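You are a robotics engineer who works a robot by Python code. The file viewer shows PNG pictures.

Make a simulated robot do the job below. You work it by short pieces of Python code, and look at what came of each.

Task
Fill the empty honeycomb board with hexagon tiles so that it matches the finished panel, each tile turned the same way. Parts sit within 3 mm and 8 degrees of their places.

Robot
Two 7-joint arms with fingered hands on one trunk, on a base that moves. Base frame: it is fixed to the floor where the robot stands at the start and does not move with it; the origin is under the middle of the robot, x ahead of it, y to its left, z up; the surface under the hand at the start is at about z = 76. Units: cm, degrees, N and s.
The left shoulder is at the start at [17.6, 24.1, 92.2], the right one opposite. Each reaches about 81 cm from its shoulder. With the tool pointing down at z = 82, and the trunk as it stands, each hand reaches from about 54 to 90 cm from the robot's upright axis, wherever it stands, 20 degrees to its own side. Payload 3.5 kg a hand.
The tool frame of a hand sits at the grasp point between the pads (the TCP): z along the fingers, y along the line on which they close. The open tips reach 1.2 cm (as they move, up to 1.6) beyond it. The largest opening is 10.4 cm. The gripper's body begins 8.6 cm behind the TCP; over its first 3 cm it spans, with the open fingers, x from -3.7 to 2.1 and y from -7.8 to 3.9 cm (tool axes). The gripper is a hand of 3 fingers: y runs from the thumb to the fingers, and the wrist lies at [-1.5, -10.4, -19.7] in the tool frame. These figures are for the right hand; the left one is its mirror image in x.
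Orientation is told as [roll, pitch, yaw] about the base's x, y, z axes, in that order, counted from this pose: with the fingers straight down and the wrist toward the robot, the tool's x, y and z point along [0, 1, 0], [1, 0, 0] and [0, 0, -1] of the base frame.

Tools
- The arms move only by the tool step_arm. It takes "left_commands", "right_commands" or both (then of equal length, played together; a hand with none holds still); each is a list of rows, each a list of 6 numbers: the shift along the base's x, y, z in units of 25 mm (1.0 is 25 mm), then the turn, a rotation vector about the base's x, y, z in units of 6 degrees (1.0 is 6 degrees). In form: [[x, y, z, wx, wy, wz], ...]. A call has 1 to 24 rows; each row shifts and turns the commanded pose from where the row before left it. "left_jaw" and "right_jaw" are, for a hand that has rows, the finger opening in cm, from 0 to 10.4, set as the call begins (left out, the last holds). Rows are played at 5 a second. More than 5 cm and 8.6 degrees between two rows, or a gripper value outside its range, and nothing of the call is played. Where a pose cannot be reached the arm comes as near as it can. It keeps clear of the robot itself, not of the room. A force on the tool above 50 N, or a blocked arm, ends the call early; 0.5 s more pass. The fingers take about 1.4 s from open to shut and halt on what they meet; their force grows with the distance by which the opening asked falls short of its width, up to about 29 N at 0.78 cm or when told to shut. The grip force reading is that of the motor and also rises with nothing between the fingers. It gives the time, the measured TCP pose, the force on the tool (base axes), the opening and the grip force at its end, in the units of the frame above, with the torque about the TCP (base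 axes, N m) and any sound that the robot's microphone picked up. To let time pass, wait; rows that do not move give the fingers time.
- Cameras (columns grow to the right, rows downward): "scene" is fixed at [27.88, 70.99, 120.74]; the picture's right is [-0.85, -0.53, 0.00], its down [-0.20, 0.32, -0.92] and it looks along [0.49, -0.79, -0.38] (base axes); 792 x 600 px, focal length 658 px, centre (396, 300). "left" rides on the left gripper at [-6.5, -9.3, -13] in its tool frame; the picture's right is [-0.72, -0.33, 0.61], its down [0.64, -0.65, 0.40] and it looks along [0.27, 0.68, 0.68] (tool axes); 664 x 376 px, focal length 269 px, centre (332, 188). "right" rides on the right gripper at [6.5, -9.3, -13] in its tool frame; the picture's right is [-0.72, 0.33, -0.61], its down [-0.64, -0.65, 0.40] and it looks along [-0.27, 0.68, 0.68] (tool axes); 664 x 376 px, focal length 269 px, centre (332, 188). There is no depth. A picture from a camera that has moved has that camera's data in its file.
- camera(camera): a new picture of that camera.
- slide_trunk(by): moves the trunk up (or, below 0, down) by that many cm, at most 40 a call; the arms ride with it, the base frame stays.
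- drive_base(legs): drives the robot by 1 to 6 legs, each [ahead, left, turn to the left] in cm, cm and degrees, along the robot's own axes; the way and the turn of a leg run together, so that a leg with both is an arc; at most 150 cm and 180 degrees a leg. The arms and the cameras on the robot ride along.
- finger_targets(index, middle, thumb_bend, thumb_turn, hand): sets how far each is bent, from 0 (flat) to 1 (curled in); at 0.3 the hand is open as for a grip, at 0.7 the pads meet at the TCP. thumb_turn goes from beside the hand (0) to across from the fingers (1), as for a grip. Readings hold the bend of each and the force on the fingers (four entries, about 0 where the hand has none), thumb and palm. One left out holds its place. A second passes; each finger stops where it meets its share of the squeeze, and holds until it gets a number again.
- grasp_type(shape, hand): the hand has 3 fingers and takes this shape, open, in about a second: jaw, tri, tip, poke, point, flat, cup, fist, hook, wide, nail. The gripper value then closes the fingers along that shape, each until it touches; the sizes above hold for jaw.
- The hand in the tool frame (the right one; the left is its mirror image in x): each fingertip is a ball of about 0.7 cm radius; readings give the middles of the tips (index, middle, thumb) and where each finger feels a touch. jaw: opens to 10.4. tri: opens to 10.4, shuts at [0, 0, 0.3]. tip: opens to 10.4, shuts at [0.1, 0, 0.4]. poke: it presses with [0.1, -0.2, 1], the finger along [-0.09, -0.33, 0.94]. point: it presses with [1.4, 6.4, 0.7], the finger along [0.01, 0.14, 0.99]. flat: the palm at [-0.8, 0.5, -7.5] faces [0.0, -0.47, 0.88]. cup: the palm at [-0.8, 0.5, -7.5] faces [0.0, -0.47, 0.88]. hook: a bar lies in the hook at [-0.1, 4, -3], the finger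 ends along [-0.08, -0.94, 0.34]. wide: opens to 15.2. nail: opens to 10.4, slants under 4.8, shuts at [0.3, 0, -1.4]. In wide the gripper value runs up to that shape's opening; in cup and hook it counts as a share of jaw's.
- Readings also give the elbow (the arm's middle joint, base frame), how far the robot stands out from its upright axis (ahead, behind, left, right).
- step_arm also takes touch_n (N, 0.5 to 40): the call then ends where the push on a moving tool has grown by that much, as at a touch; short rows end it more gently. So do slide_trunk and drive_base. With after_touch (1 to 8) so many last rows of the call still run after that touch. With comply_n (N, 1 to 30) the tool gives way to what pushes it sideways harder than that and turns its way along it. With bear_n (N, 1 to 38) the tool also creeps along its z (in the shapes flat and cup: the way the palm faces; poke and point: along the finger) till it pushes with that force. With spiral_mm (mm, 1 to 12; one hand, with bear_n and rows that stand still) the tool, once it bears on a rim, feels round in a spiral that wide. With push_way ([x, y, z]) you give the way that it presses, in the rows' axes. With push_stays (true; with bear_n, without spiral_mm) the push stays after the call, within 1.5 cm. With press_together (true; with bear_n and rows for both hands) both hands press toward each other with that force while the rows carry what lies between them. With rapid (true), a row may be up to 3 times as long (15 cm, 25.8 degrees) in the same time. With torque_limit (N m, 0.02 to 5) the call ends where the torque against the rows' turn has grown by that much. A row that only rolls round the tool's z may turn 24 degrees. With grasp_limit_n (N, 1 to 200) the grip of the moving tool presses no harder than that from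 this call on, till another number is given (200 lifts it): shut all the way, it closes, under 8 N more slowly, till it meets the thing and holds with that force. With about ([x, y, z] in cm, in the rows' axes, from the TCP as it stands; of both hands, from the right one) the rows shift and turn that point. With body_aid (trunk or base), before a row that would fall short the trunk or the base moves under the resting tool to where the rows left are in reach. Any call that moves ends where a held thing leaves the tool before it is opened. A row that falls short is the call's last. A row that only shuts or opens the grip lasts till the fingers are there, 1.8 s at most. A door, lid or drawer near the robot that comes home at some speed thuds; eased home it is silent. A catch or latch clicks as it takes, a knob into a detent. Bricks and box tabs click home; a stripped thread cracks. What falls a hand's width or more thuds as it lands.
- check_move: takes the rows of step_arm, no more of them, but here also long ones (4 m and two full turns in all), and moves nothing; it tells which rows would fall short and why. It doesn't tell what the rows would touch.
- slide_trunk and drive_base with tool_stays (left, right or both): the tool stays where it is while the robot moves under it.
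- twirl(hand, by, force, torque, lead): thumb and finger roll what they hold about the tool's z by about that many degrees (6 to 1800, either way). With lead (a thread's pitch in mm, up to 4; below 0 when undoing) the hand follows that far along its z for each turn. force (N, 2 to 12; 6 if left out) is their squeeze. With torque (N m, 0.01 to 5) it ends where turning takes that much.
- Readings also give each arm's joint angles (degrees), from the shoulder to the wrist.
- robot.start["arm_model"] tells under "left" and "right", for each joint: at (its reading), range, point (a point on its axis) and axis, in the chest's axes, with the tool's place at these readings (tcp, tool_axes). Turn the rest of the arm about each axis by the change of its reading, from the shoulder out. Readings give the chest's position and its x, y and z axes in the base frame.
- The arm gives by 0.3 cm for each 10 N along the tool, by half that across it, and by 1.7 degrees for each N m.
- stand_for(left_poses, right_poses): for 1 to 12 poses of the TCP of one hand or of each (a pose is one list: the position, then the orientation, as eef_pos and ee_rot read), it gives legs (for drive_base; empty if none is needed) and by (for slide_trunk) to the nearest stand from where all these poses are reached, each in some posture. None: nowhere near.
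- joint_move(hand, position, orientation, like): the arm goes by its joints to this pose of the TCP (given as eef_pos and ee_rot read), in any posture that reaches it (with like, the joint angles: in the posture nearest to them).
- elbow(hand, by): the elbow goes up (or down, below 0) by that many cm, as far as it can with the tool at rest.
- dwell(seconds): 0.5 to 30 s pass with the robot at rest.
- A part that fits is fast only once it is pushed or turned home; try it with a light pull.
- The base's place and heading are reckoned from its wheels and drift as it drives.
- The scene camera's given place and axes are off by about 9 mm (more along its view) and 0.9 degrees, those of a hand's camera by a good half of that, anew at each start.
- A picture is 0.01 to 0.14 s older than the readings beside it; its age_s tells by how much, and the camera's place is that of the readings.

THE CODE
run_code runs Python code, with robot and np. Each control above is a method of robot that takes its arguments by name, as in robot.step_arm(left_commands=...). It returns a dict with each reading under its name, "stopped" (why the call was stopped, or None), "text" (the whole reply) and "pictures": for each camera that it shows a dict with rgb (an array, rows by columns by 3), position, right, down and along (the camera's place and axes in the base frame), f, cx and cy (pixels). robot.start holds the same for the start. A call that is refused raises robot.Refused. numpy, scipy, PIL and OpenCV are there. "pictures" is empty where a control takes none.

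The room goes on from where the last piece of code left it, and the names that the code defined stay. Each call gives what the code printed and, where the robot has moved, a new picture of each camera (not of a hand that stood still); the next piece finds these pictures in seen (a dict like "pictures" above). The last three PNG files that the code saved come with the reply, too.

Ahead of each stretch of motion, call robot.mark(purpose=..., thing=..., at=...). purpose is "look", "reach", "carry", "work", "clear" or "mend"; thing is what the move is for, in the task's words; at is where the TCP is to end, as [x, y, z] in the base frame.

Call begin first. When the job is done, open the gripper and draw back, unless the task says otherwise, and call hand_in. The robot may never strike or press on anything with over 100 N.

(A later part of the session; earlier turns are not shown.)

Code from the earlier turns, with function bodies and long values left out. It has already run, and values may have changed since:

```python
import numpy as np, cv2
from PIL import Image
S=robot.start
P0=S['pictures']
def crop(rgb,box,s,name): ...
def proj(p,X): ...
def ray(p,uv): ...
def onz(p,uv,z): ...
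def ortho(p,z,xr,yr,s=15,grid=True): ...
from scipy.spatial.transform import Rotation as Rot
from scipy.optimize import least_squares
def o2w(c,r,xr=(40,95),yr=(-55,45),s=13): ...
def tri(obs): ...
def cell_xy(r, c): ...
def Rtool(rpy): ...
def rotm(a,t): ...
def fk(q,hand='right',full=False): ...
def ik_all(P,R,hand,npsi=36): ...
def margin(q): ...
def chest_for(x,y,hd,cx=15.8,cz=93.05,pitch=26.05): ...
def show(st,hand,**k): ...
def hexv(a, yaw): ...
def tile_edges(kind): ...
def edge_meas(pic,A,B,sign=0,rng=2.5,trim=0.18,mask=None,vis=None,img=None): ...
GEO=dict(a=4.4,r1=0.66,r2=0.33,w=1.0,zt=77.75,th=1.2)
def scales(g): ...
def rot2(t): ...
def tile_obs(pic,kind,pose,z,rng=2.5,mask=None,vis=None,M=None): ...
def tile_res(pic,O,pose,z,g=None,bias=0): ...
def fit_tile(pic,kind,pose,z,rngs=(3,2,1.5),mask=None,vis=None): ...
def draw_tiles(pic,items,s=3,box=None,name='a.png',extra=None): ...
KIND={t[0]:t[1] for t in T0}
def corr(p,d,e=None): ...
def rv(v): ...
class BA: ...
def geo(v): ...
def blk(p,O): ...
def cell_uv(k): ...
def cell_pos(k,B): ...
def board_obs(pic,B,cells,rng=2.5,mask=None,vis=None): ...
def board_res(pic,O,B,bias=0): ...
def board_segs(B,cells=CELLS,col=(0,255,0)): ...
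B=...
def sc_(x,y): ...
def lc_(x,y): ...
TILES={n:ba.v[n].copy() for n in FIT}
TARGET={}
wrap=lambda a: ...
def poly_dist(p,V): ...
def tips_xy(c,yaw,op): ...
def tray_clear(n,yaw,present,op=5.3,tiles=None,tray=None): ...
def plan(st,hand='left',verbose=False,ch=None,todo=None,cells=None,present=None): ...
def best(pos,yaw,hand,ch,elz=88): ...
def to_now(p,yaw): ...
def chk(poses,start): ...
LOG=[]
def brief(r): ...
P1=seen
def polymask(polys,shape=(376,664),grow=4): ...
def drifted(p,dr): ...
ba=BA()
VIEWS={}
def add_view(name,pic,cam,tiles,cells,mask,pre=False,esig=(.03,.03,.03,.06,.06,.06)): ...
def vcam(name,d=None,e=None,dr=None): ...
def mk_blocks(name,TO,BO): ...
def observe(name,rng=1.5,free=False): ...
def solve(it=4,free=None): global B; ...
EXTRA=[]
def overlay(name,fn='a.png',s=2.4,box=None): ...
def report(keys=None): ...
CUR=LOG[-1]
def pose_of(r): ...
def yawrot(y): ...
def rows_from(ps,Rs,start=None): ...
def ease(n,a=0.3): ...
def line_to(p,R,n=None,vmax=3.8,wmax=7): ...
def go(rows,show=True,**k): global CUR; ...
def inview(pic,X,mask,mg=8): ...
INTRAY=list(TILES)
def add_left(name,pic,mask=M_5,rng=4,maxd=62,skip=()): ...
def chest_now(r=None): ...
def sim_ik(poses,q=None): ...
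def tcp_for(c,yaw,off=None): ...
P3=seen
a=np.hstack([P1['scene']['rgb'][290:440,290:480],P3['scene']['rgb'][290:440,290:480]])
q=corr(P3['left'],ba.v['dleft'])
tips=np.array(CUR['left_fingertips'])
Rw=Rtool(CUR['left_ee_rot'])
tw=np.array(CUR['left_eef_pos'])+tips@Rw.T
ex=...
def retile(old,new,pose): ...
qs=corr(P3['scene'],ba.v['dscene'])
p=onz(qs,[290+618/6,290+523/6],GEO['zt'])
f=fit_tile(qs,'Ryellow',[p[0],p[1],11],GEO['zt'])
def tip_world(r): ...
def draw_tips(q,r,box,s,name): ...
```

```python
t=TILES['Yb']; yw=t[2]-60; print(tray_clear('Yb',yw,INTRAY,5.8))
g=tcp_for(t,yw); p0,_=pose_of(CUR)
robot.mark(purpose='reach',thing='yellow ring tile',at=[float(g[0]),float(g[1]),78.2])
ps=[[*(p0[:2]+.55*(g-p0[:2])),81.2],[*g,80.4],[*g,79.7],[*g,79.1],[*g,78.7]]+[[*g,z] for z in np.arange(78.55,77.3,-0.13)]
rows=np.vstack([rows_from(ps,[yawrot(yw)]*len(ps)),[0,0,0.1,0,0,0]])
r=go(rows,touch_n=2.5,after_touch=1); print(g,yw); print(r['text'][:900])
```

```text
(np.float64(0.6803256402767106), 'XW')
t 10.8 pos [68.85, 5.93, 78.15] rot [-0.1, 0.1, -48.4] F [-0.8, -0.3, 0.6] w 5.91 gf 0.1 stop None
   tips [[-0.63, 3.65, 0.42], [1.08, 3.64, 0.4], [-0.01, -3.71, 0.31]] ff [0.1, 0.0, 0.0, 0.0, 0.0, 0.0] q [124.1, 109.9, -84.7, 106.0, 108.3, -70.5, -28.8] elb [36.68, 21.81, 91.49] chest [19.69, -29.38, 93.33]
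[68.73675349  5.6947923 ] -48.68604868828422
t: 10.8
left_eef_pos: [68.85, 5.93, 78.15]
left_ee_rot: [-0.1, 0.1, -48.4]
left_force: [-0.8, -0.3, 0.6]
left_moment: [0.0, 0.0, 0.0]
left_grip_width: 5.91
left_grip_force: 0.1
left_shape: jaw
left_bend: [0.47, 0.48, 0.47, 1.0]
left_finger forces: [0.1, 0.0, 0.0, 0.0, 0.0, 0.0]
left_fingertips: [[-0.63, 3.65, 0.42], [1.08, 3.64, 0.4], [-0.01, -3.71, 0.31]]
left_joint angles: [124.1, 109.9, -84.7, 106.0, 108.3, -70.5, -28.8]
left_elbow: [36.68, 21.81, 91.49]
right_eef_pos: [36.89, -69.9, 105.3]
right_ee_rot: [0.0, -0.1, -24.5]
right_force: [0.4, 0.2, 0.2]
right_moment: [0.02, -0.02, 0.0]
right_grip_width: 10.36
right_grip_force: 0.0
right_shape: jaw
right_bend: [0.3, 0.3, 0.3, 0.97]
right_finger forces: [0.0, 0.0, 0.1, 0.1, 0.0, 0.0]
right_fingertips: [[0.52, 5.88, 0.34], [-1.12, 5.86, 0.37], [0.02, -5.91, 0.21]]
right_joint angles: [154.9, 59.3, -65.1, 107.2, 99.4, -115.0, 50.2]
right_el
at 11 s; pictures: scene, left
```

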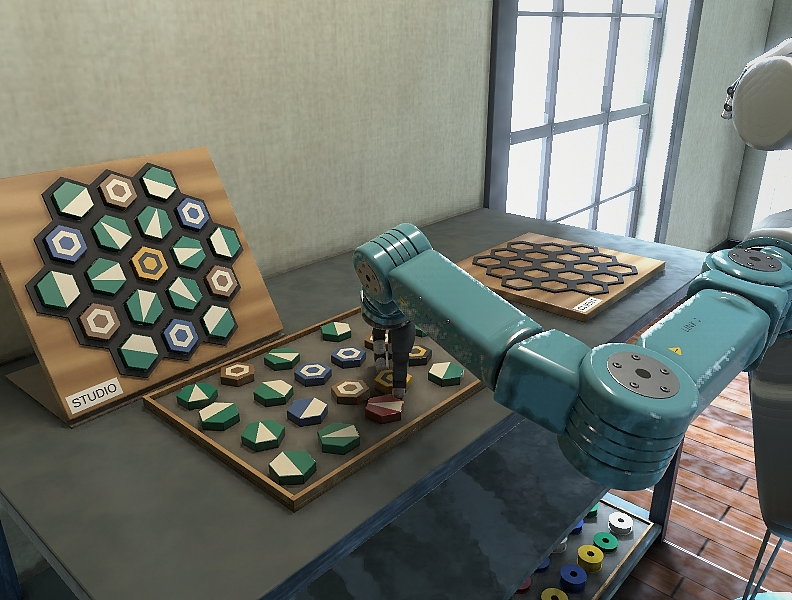

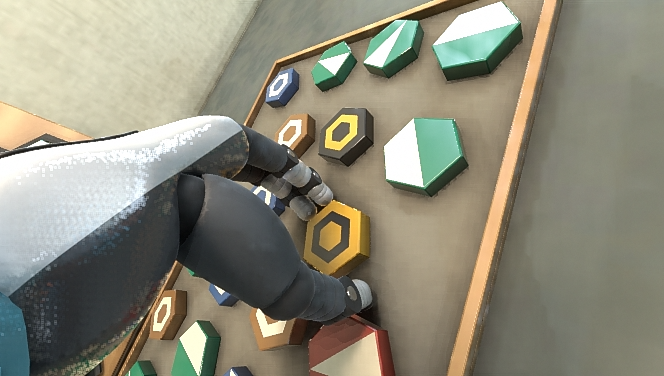

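```python
print(CUR['text'][900:]); print([k for k in CUR if k not in S])
add_left('l4',seen['left'],rng=4,skip=('U3','U2','B3'))
report(); report(['Yb'])
for v in VIEWS: print(v,np.round(ba.v['e'+v],2))
def in_hand(c,r=None):
    r=r or CUR; return rot2(-r['left_ee_rot'][2])@(np.array(c[:2])-r['left_eef_pos'][:2])
print(in_hand(TILES['Yb']))
overlay('l4','a.png',4,(230,100,480,376)); draw_tips(vcam('l4'),CUR,(270,160,400,330),7,'b.png')
```

```text
bow: [12.93, -79.63, 104.39]
left joints allow a turn about the tool's z of: [80.0, -110.0]
a touch in row 13; it went on from row 16
trunk travel left (down, up): [-2.6, 72.8]
robot x, y, heading: [5.14, -22.58, -24.5]
stands out: [55.8, 24.0, 62.9, 55.9]
chest position: [19.69, -29.38, 93.33]
chest axes: [[0.8177, -0.3737, -0.4378], [0.4157, 0.9095, 0.0], [0.3982, -0.182, 0.8991]]
["left joints allow a turn about the tool's z of", 'a touch in row 13; it went on from row 16']
l4 (1988, np.float64(0.10755126154016144)) e [ 0.06 -0.06  0.01 -0.   -0.06  0.04] ['B1', 'U1', 'H2', 'B2', 'W5', 'Yb', 'XD', 'W6', 'XW', 'H5', 'H6'] 0
geo [ 4.345  0.693  0.393  0.986 78.007] [0.008 0.001 0.001 0.007 0.225]
B [ 65.315 -47.664 -10.137  78.096   6.22    4.529   0.265] [0.144 0.154 0.115 0.226 0.01  0.013 0.013]
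drift [ 0.449  0.338 -0.064] [0.148 0.146 0.062]
dleft [ 0.343  0.37  -0.164 -0.028  0.11   0.454] [0.185 0.174 0.203 0.08  0.067 0.086]
dright [ 0.388 -0.211  0.39   0.356  0.375  0.165] [0.203 0.171 0.231 0.089 0.073 0.092]
dscene [-0.648 -0.485 -0.147 -0.204  0.36   0.469] [0.29  0.218 0.272 0.029 0.109 0.049]
bleft [0.152] [0.015]
bbleft [-0.014] [0.051]
Yb [68.885  5.964 11.267] [0.156 0.164 0.508]
l0 [ 0.    0.    0.02 -0.04  0.04  0.03]
r0 [-0.   -0.    0.02  0.   -0.04 -0.02]
s1 [ 0.  0.  0.  0. -0. -0.]
l1 [-0.   -0.01 -0.01  0.04 -0.02 -0.03]
r1 [ 0.01 -0.   -0.02  0.01  0.02  0.02]
l2 [ 0.02  0.11 -0.09 -0.04 -0.01 -0.01]
l3 [-0.09  0.01  0.03  0.01 -0.01 -0.05]
l4 [ 0.06 -0.06  0.01 -0.   -0.06  0.04]
[-0.00232624  0.04886593]
at 11 s; pictures: a.png, b.png
```

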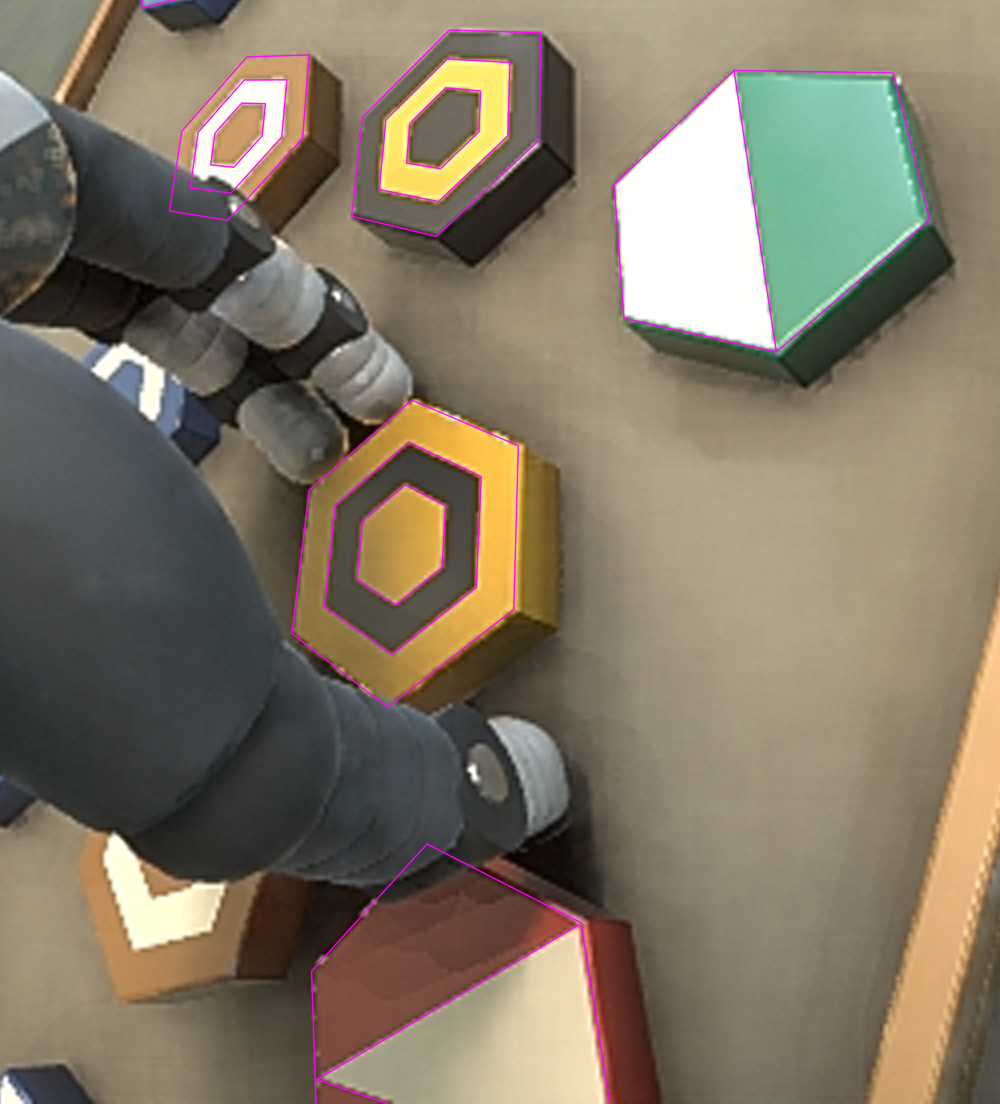

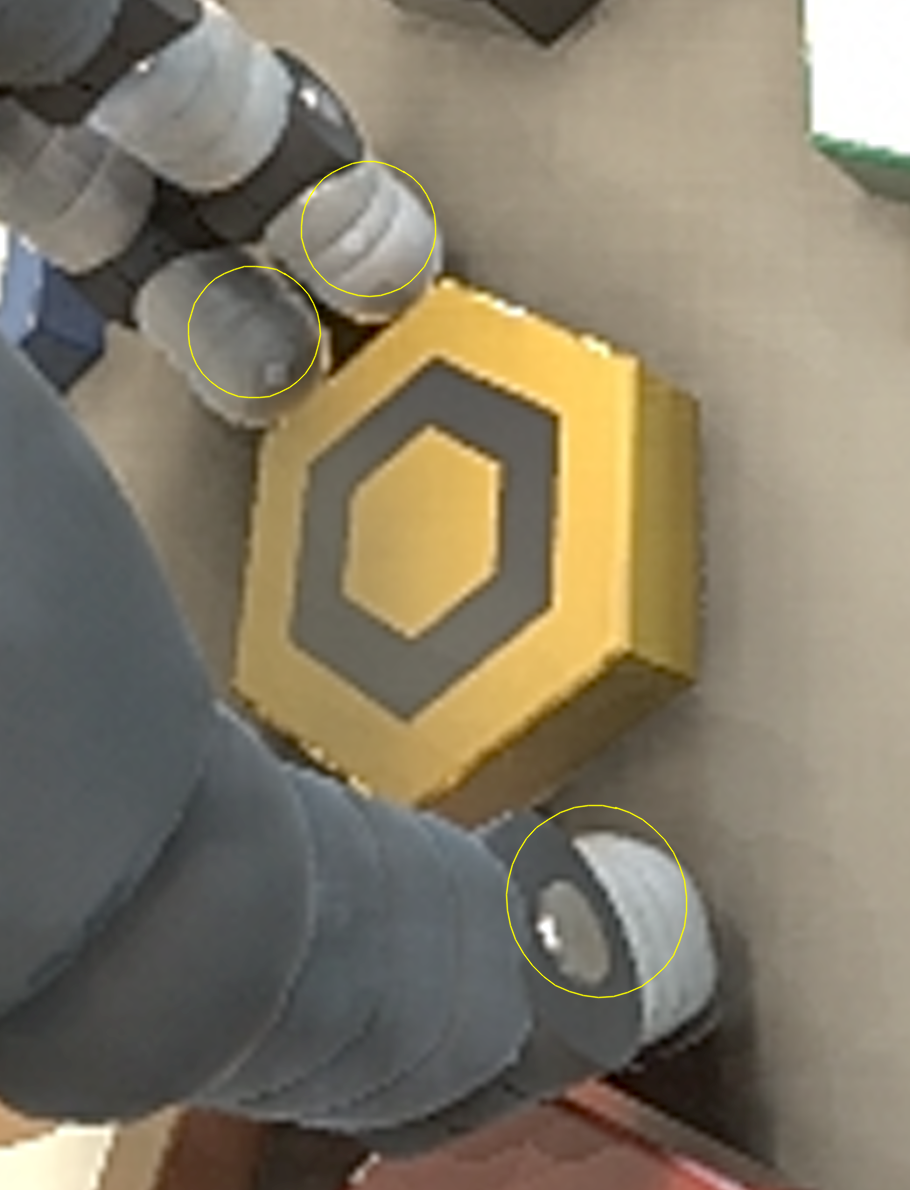

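```python
r=go([[-0.05,-0.045,0,0,0,0]],left_jaw=0,grasp_limit_n=10); print(r['text'][:700])
```

```text
t 11.5 pos [68.75, 5.8, 78.12] rot [-0.1, 0.1, -48.4] F [-0.5, -0.3, -0.7] w 4.36 gf 0.0 stop None
   tips [[-0.61, 2.77, 0.41], [1.07, 2.84, 0.45], [-0.03, -3.13, 0.34]] ff [0.1, 0.1, 0.0, 0.0, 0.0, 0.1] q [124.0, 110.0, -84.6, 106.5, 108.2, -70.4, -28.4] elb [36.68, 21.81, 91.49] chest [19.69, -29.38, 93.34]
t: 11.5
left_eef_pos: [68.75, 5.8, 78.12]
left_ee_rot: [-0.1, 0.1, -48.4]
left_force: [-0.5, -0.3, -0.7]
left_moment: [0.02, 0.01, -0.01]
left_grip_width: 4.36
left_grip_force: 0.0
left_shape: jaw
left_bend: [0.53, 0.54, 0.52, 1.0]
left_finger forces: [0.1, 0.1, 0.0, 0.0, 0.0, 0.1]
left_fingertips: [[-0.61, 2.77, 0.41], [1.07, 2.84, 0.45], [-0.03, -3.13, 0.34]]
left_joint angles: [124.0, 110.0, -84.6, 106.5, 108.2, -70.4, -28.4]
left_elbow: [36.68, 21.81, 91.49]
right_eef_pos: [36.89, -69.89, 105.3]
right_ee_rot: [0.0, -0.1, -24.5]
right_force: [0.1, -1.0, 0.7]
right_moment: [0.04, 0.02, -0.01]
right_grip_width: 10.36
right_grip_force: 0.0
right_shape: jaw
right_bend: [0.3, 0.3, 0.3, 0.97]
r
at 11 s; pictures: scene, left
```

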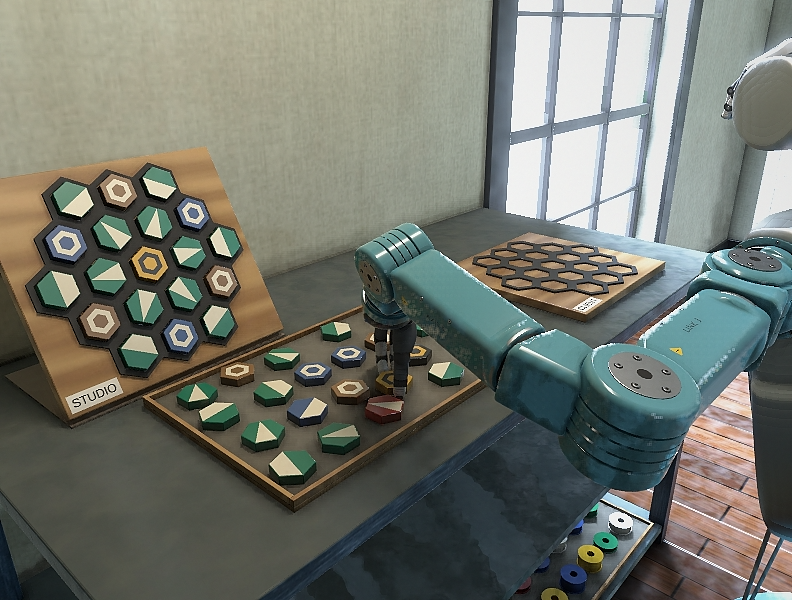

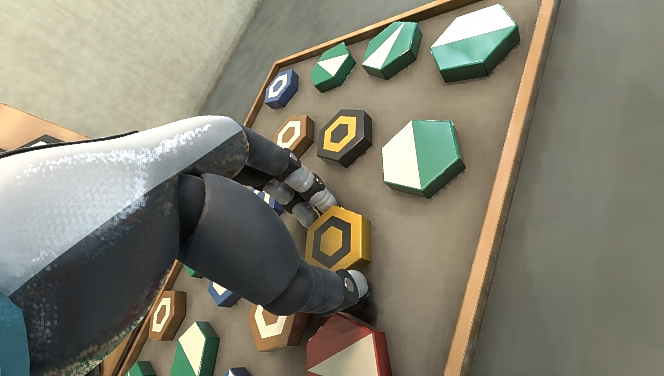

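```python
r=go([[0,0,0,0,0,0]],left_jaw=0); print(r['text'][:700])
```

```text
t 12.2 pos [68.75, 5.8, 78.1] rot [-0.2, 0.1, -48.4] F [-0.7, -0.4, 0.8] w 3.99 gf 10.1 stop None
   tips [[-0.65, 2.57, 0.5], [1.17, 2.62, 0.41], [0.01, -2.88, 0.29]] ff [6.0, 2.7, 0.1, 0.0, 8.6, 0.0] q [124.0, 110.0, -84.7, 106.5, 108.2, -70.4, -28.5] elb [36.51, 21.49, 91.38] chest [19.69, -29.38, 93.34]
t: 12.2
left_eef_pos: [68.75, 5.8, 78.1]
left_ee_rot: [-0.2, 0.1, -48.4]
left_force: [-0.7, -0.4, 0.8]
left_mean force: [0.21, -0.21, 0.34]
left_moment: [0.06, -0.01, 0.02]
left_grip_width: 3.99
left_grip_force: 10.1
left_shape: jaw
left_bend: [0.56, 0.56, 0.53, 1.0]
left_finger forces: [6.0, 2.7, 0.1, 0.0, 8.6, 0.0]
left_fingertips: [[-0.65, 2.57, 0.5], [1.17, 2.62, 0.41], [0.01, -2.88, 0.29]]
left_touch: [[-0.63, 2.09, 0.45], [1.14, 2.14, 0.44], [-0.02, -2.35, 0.22]]
left_joint angles: [124.0, 110.0, -84.7, 106.5, 108.2, -70.4, -28.5]
left_elbow: [36.51, 21.49, 91.38]
right_eef_pos: [36.89, -69.89, 105.3]
right_ee_rot: [0.0, -0.1, -24.5]
right_force: [0.9, -0.3, 0.7]
right_mean force: [-0.
at 12 s; pictures: scene, left
```

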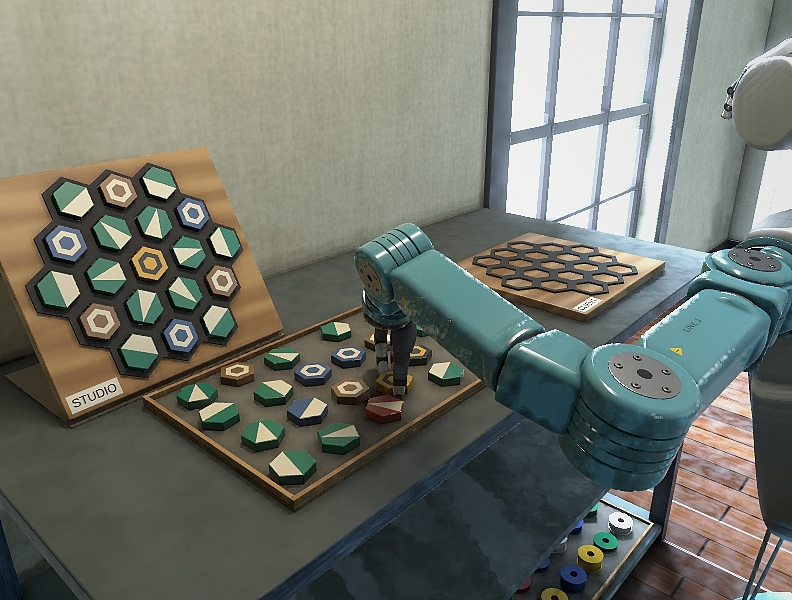

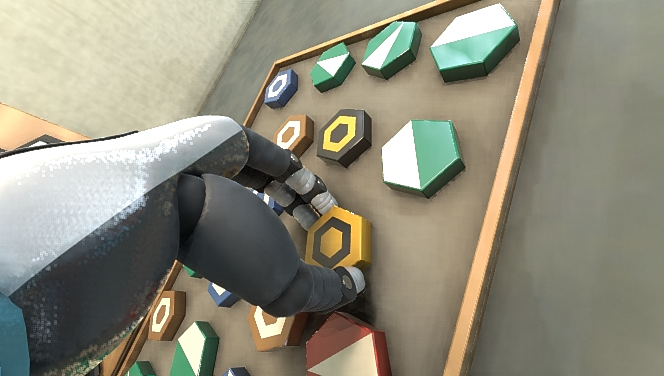

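```python
M_G=polymask([[(0,150),(130,128),(222,113),(250,126),(295,152),(325,182),(337,202),(332,208),(312,226),(303,226),(275,203),(250,184),(243,182),(283,220),(303,260),(338,268),(358,266),(366,290),(335,318),(300,320),(280,321),(250,305),(178,262),(150,310),(85,376),(0,376)]],grow=3)
def tool_cam(r,pic):
    """left camera (mount corrected) in a frame at the read TCP: x along the closing line, y across, z up"""
    q=corr(pic,ba.v['dleft']); p,R=pose_of(r); Rm=R.as_matrix().T
    o=dict(q); o['position']=Rm@(q['position']-p)
    for k in ('right','down','along'): o[k]=Rm@q[k]
    return o
def tc_fixed(pic):
    o=corr(dict(rgb=pic['rgb'],f=pic['f'],cx=pic['cx'],cy=pic['cy'],**NOM),ba.v['dleft']); return o
# nominal mount in that frame, averaged over the pictures so far
acc=[]
for r_,p_ in [(S,P0['left']),(LOG[0],P1['left']),(LOG[1],VIEWS['l2']['pic']),(LOG[2],VIEWS['l3']['pic']),(LOG[3],VIEWS['l4']['pic']),(CUR,seen['left'])]:
    p,R=pose_of(r_); Rm=R.as_matrix().T; acc.append([Rm@(p_['position']-p),Rm@p_['right'],Rm@p_['down'],Rm@p_['along']])
acc=np.array(acc); print(np.round(acc.mean(0),4),np.round(acc.std(0),4))
NOM=dict(zip(['position','right','down','along'],acc.mean(0)))
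def held_res(q,O,x):
    sc=scales(GEO)[O[:,2].astype(int)]
    X=np.c_[O[:,:2]*sc[:,None],np.zeros(len(O))]@(rv([x[4],x[5],0])@rv([0,0,x[2]])).T+[x[0],x[1],x[3]]
    return (((proj(q,X)-O[:,4:6])*O[:,6:8]).sum(1)-ba.v['bleft'][0]*O[:,3])*O[:,8]
def fit_held(pic,kind,yaw0,z0=-0.1,xy0=(-0.1,0.2),zs=0.15,ts=3,mask=None):
    q=tc_fixed(pic); mask=M_G if mask is None else mask
    pose,e,O=fit_tile(q,kind,[*xy0,yaw0],z0,(6,3,2),mask)
    f=lambda x: np.r_[held_res(q,O,x)/0.2,(x[3]-z0)/zs,x[4:]/ts]
    r=least_squares(f,np.r_[pose,z0,0,0],loss='soft_l1'); sd=np.sqrt(np.diag(np.linalg.inv(r.jac.T@r.jac)))
    return pose,e,r.x,sd,q,len(O)
pose,e,x,sd,q,n=fit_held(seen['left'],'Ryellow',60); print(pose,e,x,sd,n)
draw_tiles(q,[('Ryellow',pose,-0.1)],7,(270,170,400,320),'a.png')
```

```text
[[-9.3174 -6.4485 12.9549]
 [-0.3266 -0.7195 -0.613 ]
 [-0.6525  0.6408 -0.4045]
 [ 0.6838  0.2679 -0.6787]] [[0.0537 0.0696 0.1012]
 [0.0014 0.0007 0.0011]
 [0.0008 0.0007 0.0012]
 [0.0008 0.0017 0.001 ]]
[-0.44268412  0.23677698 60.88585555] 0.2715600354113484 [-5.39260818e-01  1.72579883e-01  6.05000323e+01  3.23570261e-02
 -7.92116786e-01  5.62957592e-01] [0.05547075 0.03803319 0.87504438 0.07562291 0.47050739 0.54739564] 26
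at 12 s; pictures: a.png
```

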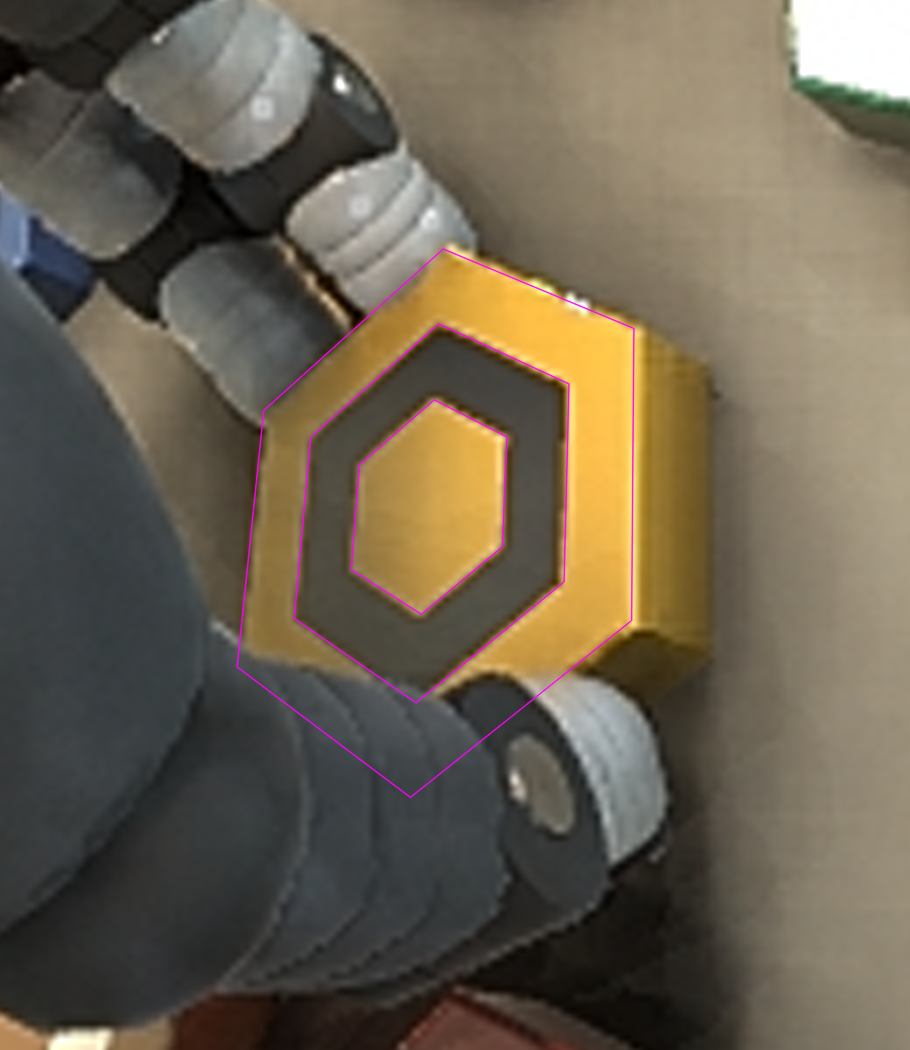

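```python
NOM['position']=np.array([-9.3,-6.49,12.98])
def cam_to_tool(qw,qt,X):
    d=np.asarray(X)-qw['position']; return qt['position']+(d@qw['right'])*qt['right']+(d@qw['down'])*qt['down']+(d@qw['along'])*qt['along']
NOMP=dict(rgb=np.zeros((4,4,3),np.uint8),f=268.7,cx=332.,cy=188.,**NOM)
def touch_mid(r):
    T=np.array(r['left_touch'],float); return (T[:2,1].mean()+T[2,1])/2
def add_grip(name,pic,n,r):
    new=n+'g'; retile(n,new,TILES[n])
    add_left(name,pic,M_G,rng=4)
    ym=touch_mid(r)
    EXTRA.append((['dleft','e'+name,new,'geo'],lambda d,e,t,g: np.array([(cam_to_tool(vcam(name,d,e),corr(NOMP,d),[t[0],t[1],g[4]])[0]-ym)/0.04*0.22])))
    solve(4); INTRAY.remove(new)
    h=cam_to_tool(vcam(name),corr(NOMP,ba.v['dleft']),[*TILES[new][:2],GEO['zt']]); print('in hand',np.round(h,2),'touch',ym); return h
print(CUR['left_touch'])
h=add_grip('l5',seen['left'],'Yb',CUR); report(); report(['Yb','Ybg'])
for v in VIEWS: print(v,np.round(ba.v['e'+v],2))
print(fit_held(seen['left'],'Ryellow',60,h[2],h[:2])[:4])
```

```text
[[-0.63, 2.09, 0.45], [1.14, 2.14, 0.44], [-0.02, -2.35, 0.22]]
l5 (2188, np.float64(0.11188015500301861)) e [ 0.03 -0.01 -0.05  0.04 -0.04 -0.01] ['B1', 'U1', 'H2', 'B2', 'W5', 'Ybg', 'XD', 'W6', 'XW', 'H5', 'H6'] 0
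in hand [-0.19  0.16 -0.06] touch -0.11749999999999994
geo [ 4.334  0.693  0.393  0.989 78.009] [0.007 0.001 0.001 0.007 0.224]
B [ 65.541 -47.754 -10.091  78.103   6.208   4.521   0.265] [0.091 0.139 0.112 0.225 0.008 0.013 0.013]
drift [ 0.387  0.118 -0.055] [0.143 0.1   0.06 ]
dleft [ 0.281  0.196  0.074 -0.066  0.098  0.432] [0.182 0.149 0.166 0.077 0.064 0.083]
dright [ 0.409 -0.408  0.643  0.39   0.359  0.139] [0.201 0.144 0.194 0.087 0.072 0.09 ]
dscene [-0.637 -0.563  0.242 -0.203  0.318  0.447] [0.284 0.213 0.188 0.029 0.105 0.047]
bleft [0.156] [0.013]
bbleft [-0.014] [0.051]
Yb [69.06   5.772 11.291] [0.124 0.126 0.51 ]
Ybg [68.713  6.054 12.074] [0.124 0.126 0.879]
l0 [-0.    0.    0.02 -0.05  0.05  0.02]
r0 [ 0.   -0.    0.02  0.01 -0.04 -0.02]
s1 [ 0. -0.  0.  0. -0. -0.]
l1 [-0.01 -0.02 -0.02  0.03 -0.01 -0.03]
r1 [ 0.01 -0.   -0.02  0.    0.02  0.02]
l2 [ 0.    0.11 -0.08 -0.05 -0.02 -0.01]
l3 [-0.09  0.03  0.06  0.01 -0.01 -0.03]
l4 [ 0.06 -0.05  0.04 -0.01 -0.06  0.05]
l5 [ 0.04 -0.   -0.03  0.04 -0.05  0.  ]
(array([-0.19015397,  0.16371988, 61.1076147 ]), np.float64(0.2690547104187554), array([-2.63592788e-01,  1.14529742e-01,  6.05685055e+01,  4.21697010e-02,
       -7.90651350e-01,  6.31524275e-01]), array([0.05365165, 0.03687893, 0.86882462, 0.07317901, 0.46730518,
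       0.53719149]))
at 12 s; pictures: none, as the robot has not moved
```

```python
def scales(g): return np.array([g['a'],g['a']*g['r1'],g['a']*g['r2'],g['a']*g['w'],g['a'],g.get('an',g['a']),g.get('aw',g['a'])])
def geo(v): return dict(a=v[0],r1=v[1],r2=v[2],w=v[3],zt=v[4],an=v[5],aw=v[6],th=1.2)
def tile_obs(pic,kind,pose,z,rng=2.5,mask=None,vis=None,M=None):
    sc=scales(GEO); R=rot2(pose[2]); O=[]
    for i,(p,q,si,sg) in enumerate(tile_edges(kind)):
        w0=1
        if si==0:
            out=R@(p+q); far=out@(pose[:2]+out*2.2-pic['position'][:2])>0
            white=kind[0]!='R' and (i==2 if kind[-1]=='W' else i in (1,2,3))
            si,sg,w0=(6,1,1) if white else (0,0,.6) if far else (5,0,.45)
        A=np.r_[pose[:2]+R@p*sc[si],z];Bq=np.r_[pose[:2]+R@q*sc[si],z]
        m=edge_meas(pic,A,Bq,sg,rng,trim=0.25 if si==3 else 0.18,mask=mask,vis=vis)
        for t,u,nr,w in (m or []): O.append([*(p+(q-p)*t),si,sg,*u,*nr,w*w0])
    return np.array(O).reshape(-1,9)
ba.add('geo',np.r_[ba.v['geo'],4.35,4.3],[.2,.05,.05,.05,1,.2,.2]); GEO.update(geo(ba.v['geo']))
for v in VIEWS: observe(v,1.5)
print(solve(4)); report()
h=cam_to_tool(vcam('l5'),corr(NOMP,ba.v['dleft']),[*TILES['Ybg'][:2],GEO['zt']]); print(h)
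print(fit_held(seen['left'],'Ryellow',60,h[2],h[:2])[:4])
def arc_rows(p1,R1,up=2.6,down=None,vmax=4.7,wmax=8.2,zc=None,first=0.7):
    """lift straight, travel on a low arch, end at p1"""
    p0,r0=pose_of(CUR); p1=np.array(p1,float); w=(R1*r0.inv()).as_rotvec(degrees=True)
    zc=zc or max(p0[2],p1[2])+2.2
    pre=[p0+[0,0,first],p0+[0,0,up*0.75]] if first else []
    pa=pre[-1] if pre else p0
    n=3
    while True:
        s=ease(n,0.27); tt=np.arange(1,n+1)/n
        z=pa[2]+(p1[2]-pa[2])*s+(zc-(pa[2]+p1[2])/2)*np.sin(np.pi*tt)**0.8*(tt<1)
        P=np.c_[pa[:2]+(p1[:2]-pa[:2])*s[:,None],np.nan_to_num(z)]; P[-1]=p1
        if np.linalg.norm(np.diff(np.vstack([pa,P]),axis=0),axis=1).max()<=vmax and np.diff(np.r_[0,s]).max()*np.linalg.norm(w)<=wmax: break
        n+=1
    return rows_from(pre+list(P),[r0]*len(pre)+[Rot.from_rotvec(w*t,degrees=True)*r0 for t in s])
k=(2,2); c=cell_pos(k,B); yw=B[2]-30-0.8
g=tcp_for(c,yw,h[:2]); zseat=B[3]-B[6]+1.2-h[2]; print(g,yw,zseat)
rows=arc_rows([*g,zseat+1.3],yawrot(yw)); print(len(rows)); print(np.round(pose_of(CUR)[0]+np.cumsum(rows[:,:3],0)*2.5,1))
```

```text
(2180, np.float64(0.09821048531468059))
geo [ 4.305  0.697  0.395  0.995 78.01   4.406  4.236] [0.009 0.001 0.001 0.006 0.224 0.01  0.009]
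B [ 65.589 -47.773 -10.079  78.104   6.206   4.519   0.264] [0.079 0.136 0.111 0.225 0.008 0.013 0.013]
drift [ 0.374  0.086 -0.056] [0.142 0.09  0.06 ]
dleft [ 0.273  0.167  0.12  -0.068  0.088  0.422] [0.182 0.144 0.159 0.076 0.064 0.082]
dright [ 0.427 -0.455  0.692  0.39   0.349  0.127] [0.201 0.139 0.187 0.086 0.072 0.089]
dscene [-0.638 -0.553  0.319 -0.189  0.309  0.446] [0.284 0.213 0.169 0.028 0.105 0.046]
bleft [0.172] [0.013]
bbleft [-0.014] [0.051]
[-0.14316922  0.16003691 -0.05954751]
(array([-0.1436334 ,  0.16123497, 61.13599175]), np.float64(0.23266347869634482), array([-2.15785068e-01,  1.11751909e-01,  6.04932572e+01,  3.82718958e-02,
       -8.30919738e-01,  6.08247635e-01]), array([0.05446438, 0.03752648, 0.87556968, 0.07429983, 0.46868979,
       0.53922069]))
[ 65.59233373 -47.98759469] -40.878837766762075 79.09964097864213
17
[[ 68.8   5.8  78.8]
 [ 68.8   5.8  80. ]
 [ 68.7   4.6  80.7]
 [ 68.5   2.3  81.2]
 [ 68.3  -1.1  81.6]
 [ 68.1  -5.6  82. ]
 [ 67.8 -10.   82.3]
 [ 67.6 -14.4  82.5]
 [ 67.3 -18.9  82.6]
 [ 67.  -23.3  82.6]
 [ 66.8 -27.7  82.5]
 [ 66.5 -32.2  82.4]
 [ 66.3 -36.6  82.2]
 [ 66.  -41.1  81.9]
 [ 65.8 -44.5  81.5]
 [ 65.7 -46.8  81.1]
 [ 65.6 -48.   80.4]]
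at 12 s; pictures: none, as the robot has not moved
```

```python
robot.mark(purpose='carry',thing='yellow ring tile to the centre cell',at=[float(g[0]),float(g[1]),float(zseat)])
r=go(arc_rows([*g,zseat+1.3],yawrot(yw),up=3.0)); print(r.get('left_touch'))
```

```text
t 16.0 pos [65.59, -48.1, 80.32] rot [0.0, 0.1, -40.9] F [0.0, 0.0, -0.1] w 3.96 gf 10.1 stop None
   tips [[-0.55, 2.51, 0.35], [1.11, 2.54, 0.39], [-0.1, -2.92, 0.28]] ff [5.8, 3.0, 0.1, 0.0, 8.8, 0.1] q [123.2, 21.4, -84.4, 97.0, 65.9, -78.7, 61.0] elb [60.98, -12.56, 96.26] chest [19.7, -29.39, 93.31]
[[-0.68, 2.05, 0.45], [1.03, 2.04, 0.38], [-0.04, -2.35, 0.28]]
at 16 s; pictures: scene, left
```

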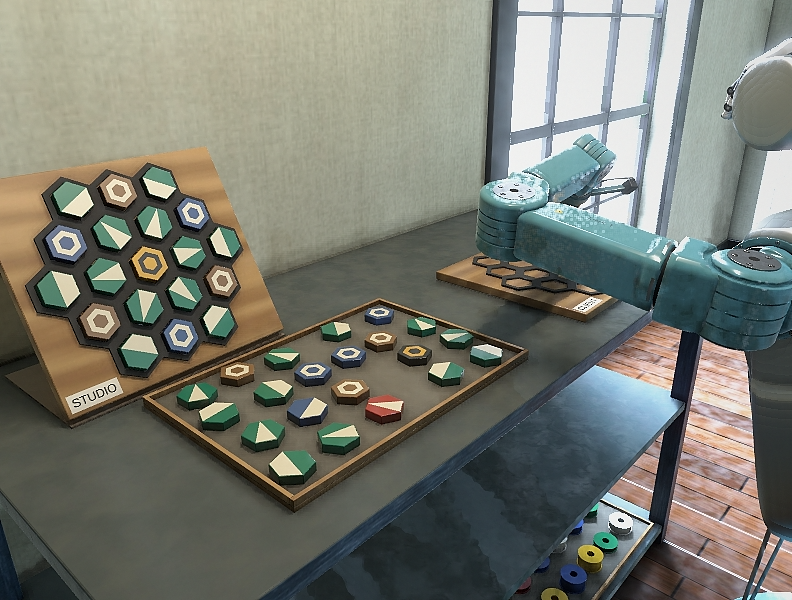

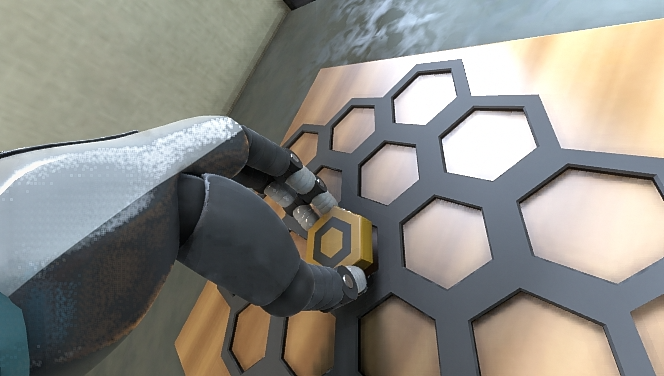

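```python
M_GT=M_G|polymask([[(305,226),(333,202),(362,214),(375,222),(376,266),(360,275),(300,268)]],grow=4)
def tool_to_world(qw,qt,X):
    return cam_to_tool(qt,qw,X)
def hover_measure(name,pic,kind,yaw_in,h,k,draw=True):
    add_left(name,pic,M_GT,rng=5,maxd=35)
    pose,e,x,sd,qt,n=fit_held(pic,kind,yaw_in,h[2],h[:2])
    qw=vcam(name); W=tool_to_world(qw,qt,[pose[0],pose[1],h[2]])
    W2=tool_to_world(qw,qt,[pose[0]+np.cos(np.radians(pose[2])),pose[1]+np.sin(np.radians(pose[2])),h[2]])
    ywt=np.degrees(np.arctan2(*(W2-W)[[1,0]])); c=cell_pos(k,B)
    dy=(B[2]+TARGET[k][1]-ywt); dy=(dy+30)%60-30 if kind[0]=='R' else float(wrap(dy))
    up=tool_to_world(qw,qt,[pose[0],pose[1],h[2]+1])-W
    print('held',np.round(pose,2),'rms',round(e,2),n,'6dof',np.round(x,2)); print('tile at',np.round(W,2),'need',np.round(c-W[:2],3),'dyaw',round(dy,2),'drop',round(W[2]-(B[3]-B[6]+1.2),2),'tilt',np.round(np.degrees(up[:2]),2))
    if draw: draw_tiles(qw,[(kind,np.r_[W[:2],ywt],W[2])],3,(220,60,640,376),'a.png',board_segs(B))
    return c-W[:2],dy,W[2]-(B[3]-B[6]+1.2)
d,dy,drop=hover_measure('l6',seen['left'],'Ryellow',61,h,k); report()
```

```text
l6 (2281, np.float64(0.09843114065440443)) e [ 0.01 -0.04  0.03 -0.02 -0.03  0.02] [] 10
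held [-0.15  0.19 61.99] rms 0.26 26 6dof [-0.25  0.12 61.4   0.08 -1.74  0.54]
tile at [ 65.42 -47.87  80.29] need [0.167 0.155] dyaw -1.15 drop 1.23 tilt [ 0.19 -0.18]
geo [ 4.303  0.697  0.395  0.995 78.031  4.406  4.231] [0.009 0.001 0.001 0.006 0.222 0.009 0.008]
B [ 65.587 -47.712 -10.116  78.131   6.202   4.517   0.273] [0.077 0.107 0.075 0.223 0.006 0.007 0.009]
drift [ 0.425  0.066 -0.055] [0.105 0.084 0.06 ]
dleft [ 0.229  0.19   0.129 -0.055  0.101  0.451] [0.163 0.127 0.158 0.057 0.048 0.059]
dright [ 0.359 -0.49   0.66   0.368  0.359  0.153] [0.175 0.13  0.169 0.07  0.066 0.071]
dscene [-0.726 -0.57   0.347 -0.192  0.342  0.459] [0.198 0.212 0.159 0.028 0.069 0.034]
bleft [0.173] [0.013]
bbleft [-0.004] [0.029]
at 16 s; pictures: a.png
```

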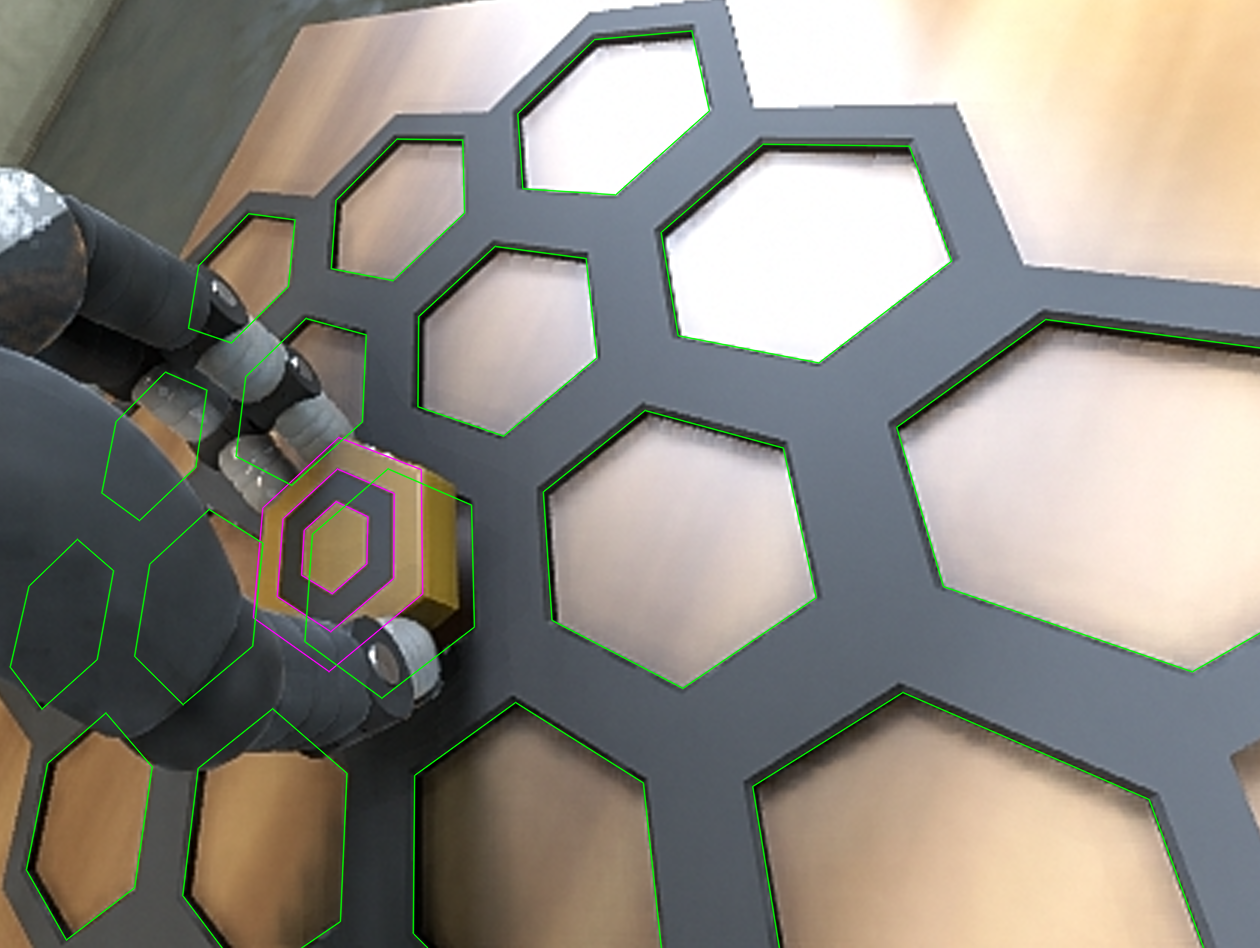

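```python
im=seen['left']['rgb']; im=(255*(im/255.)**0.7).astype(np.uint8)
crop(im,(390,150,664,376),5,'a.png'); crop(im,(290,185,400,310),9,'b.png'); crop(im,(370,50,570,190),6,'c.png')
```

```text
at 16 s; pictures: a.png, b.png, c.png
```

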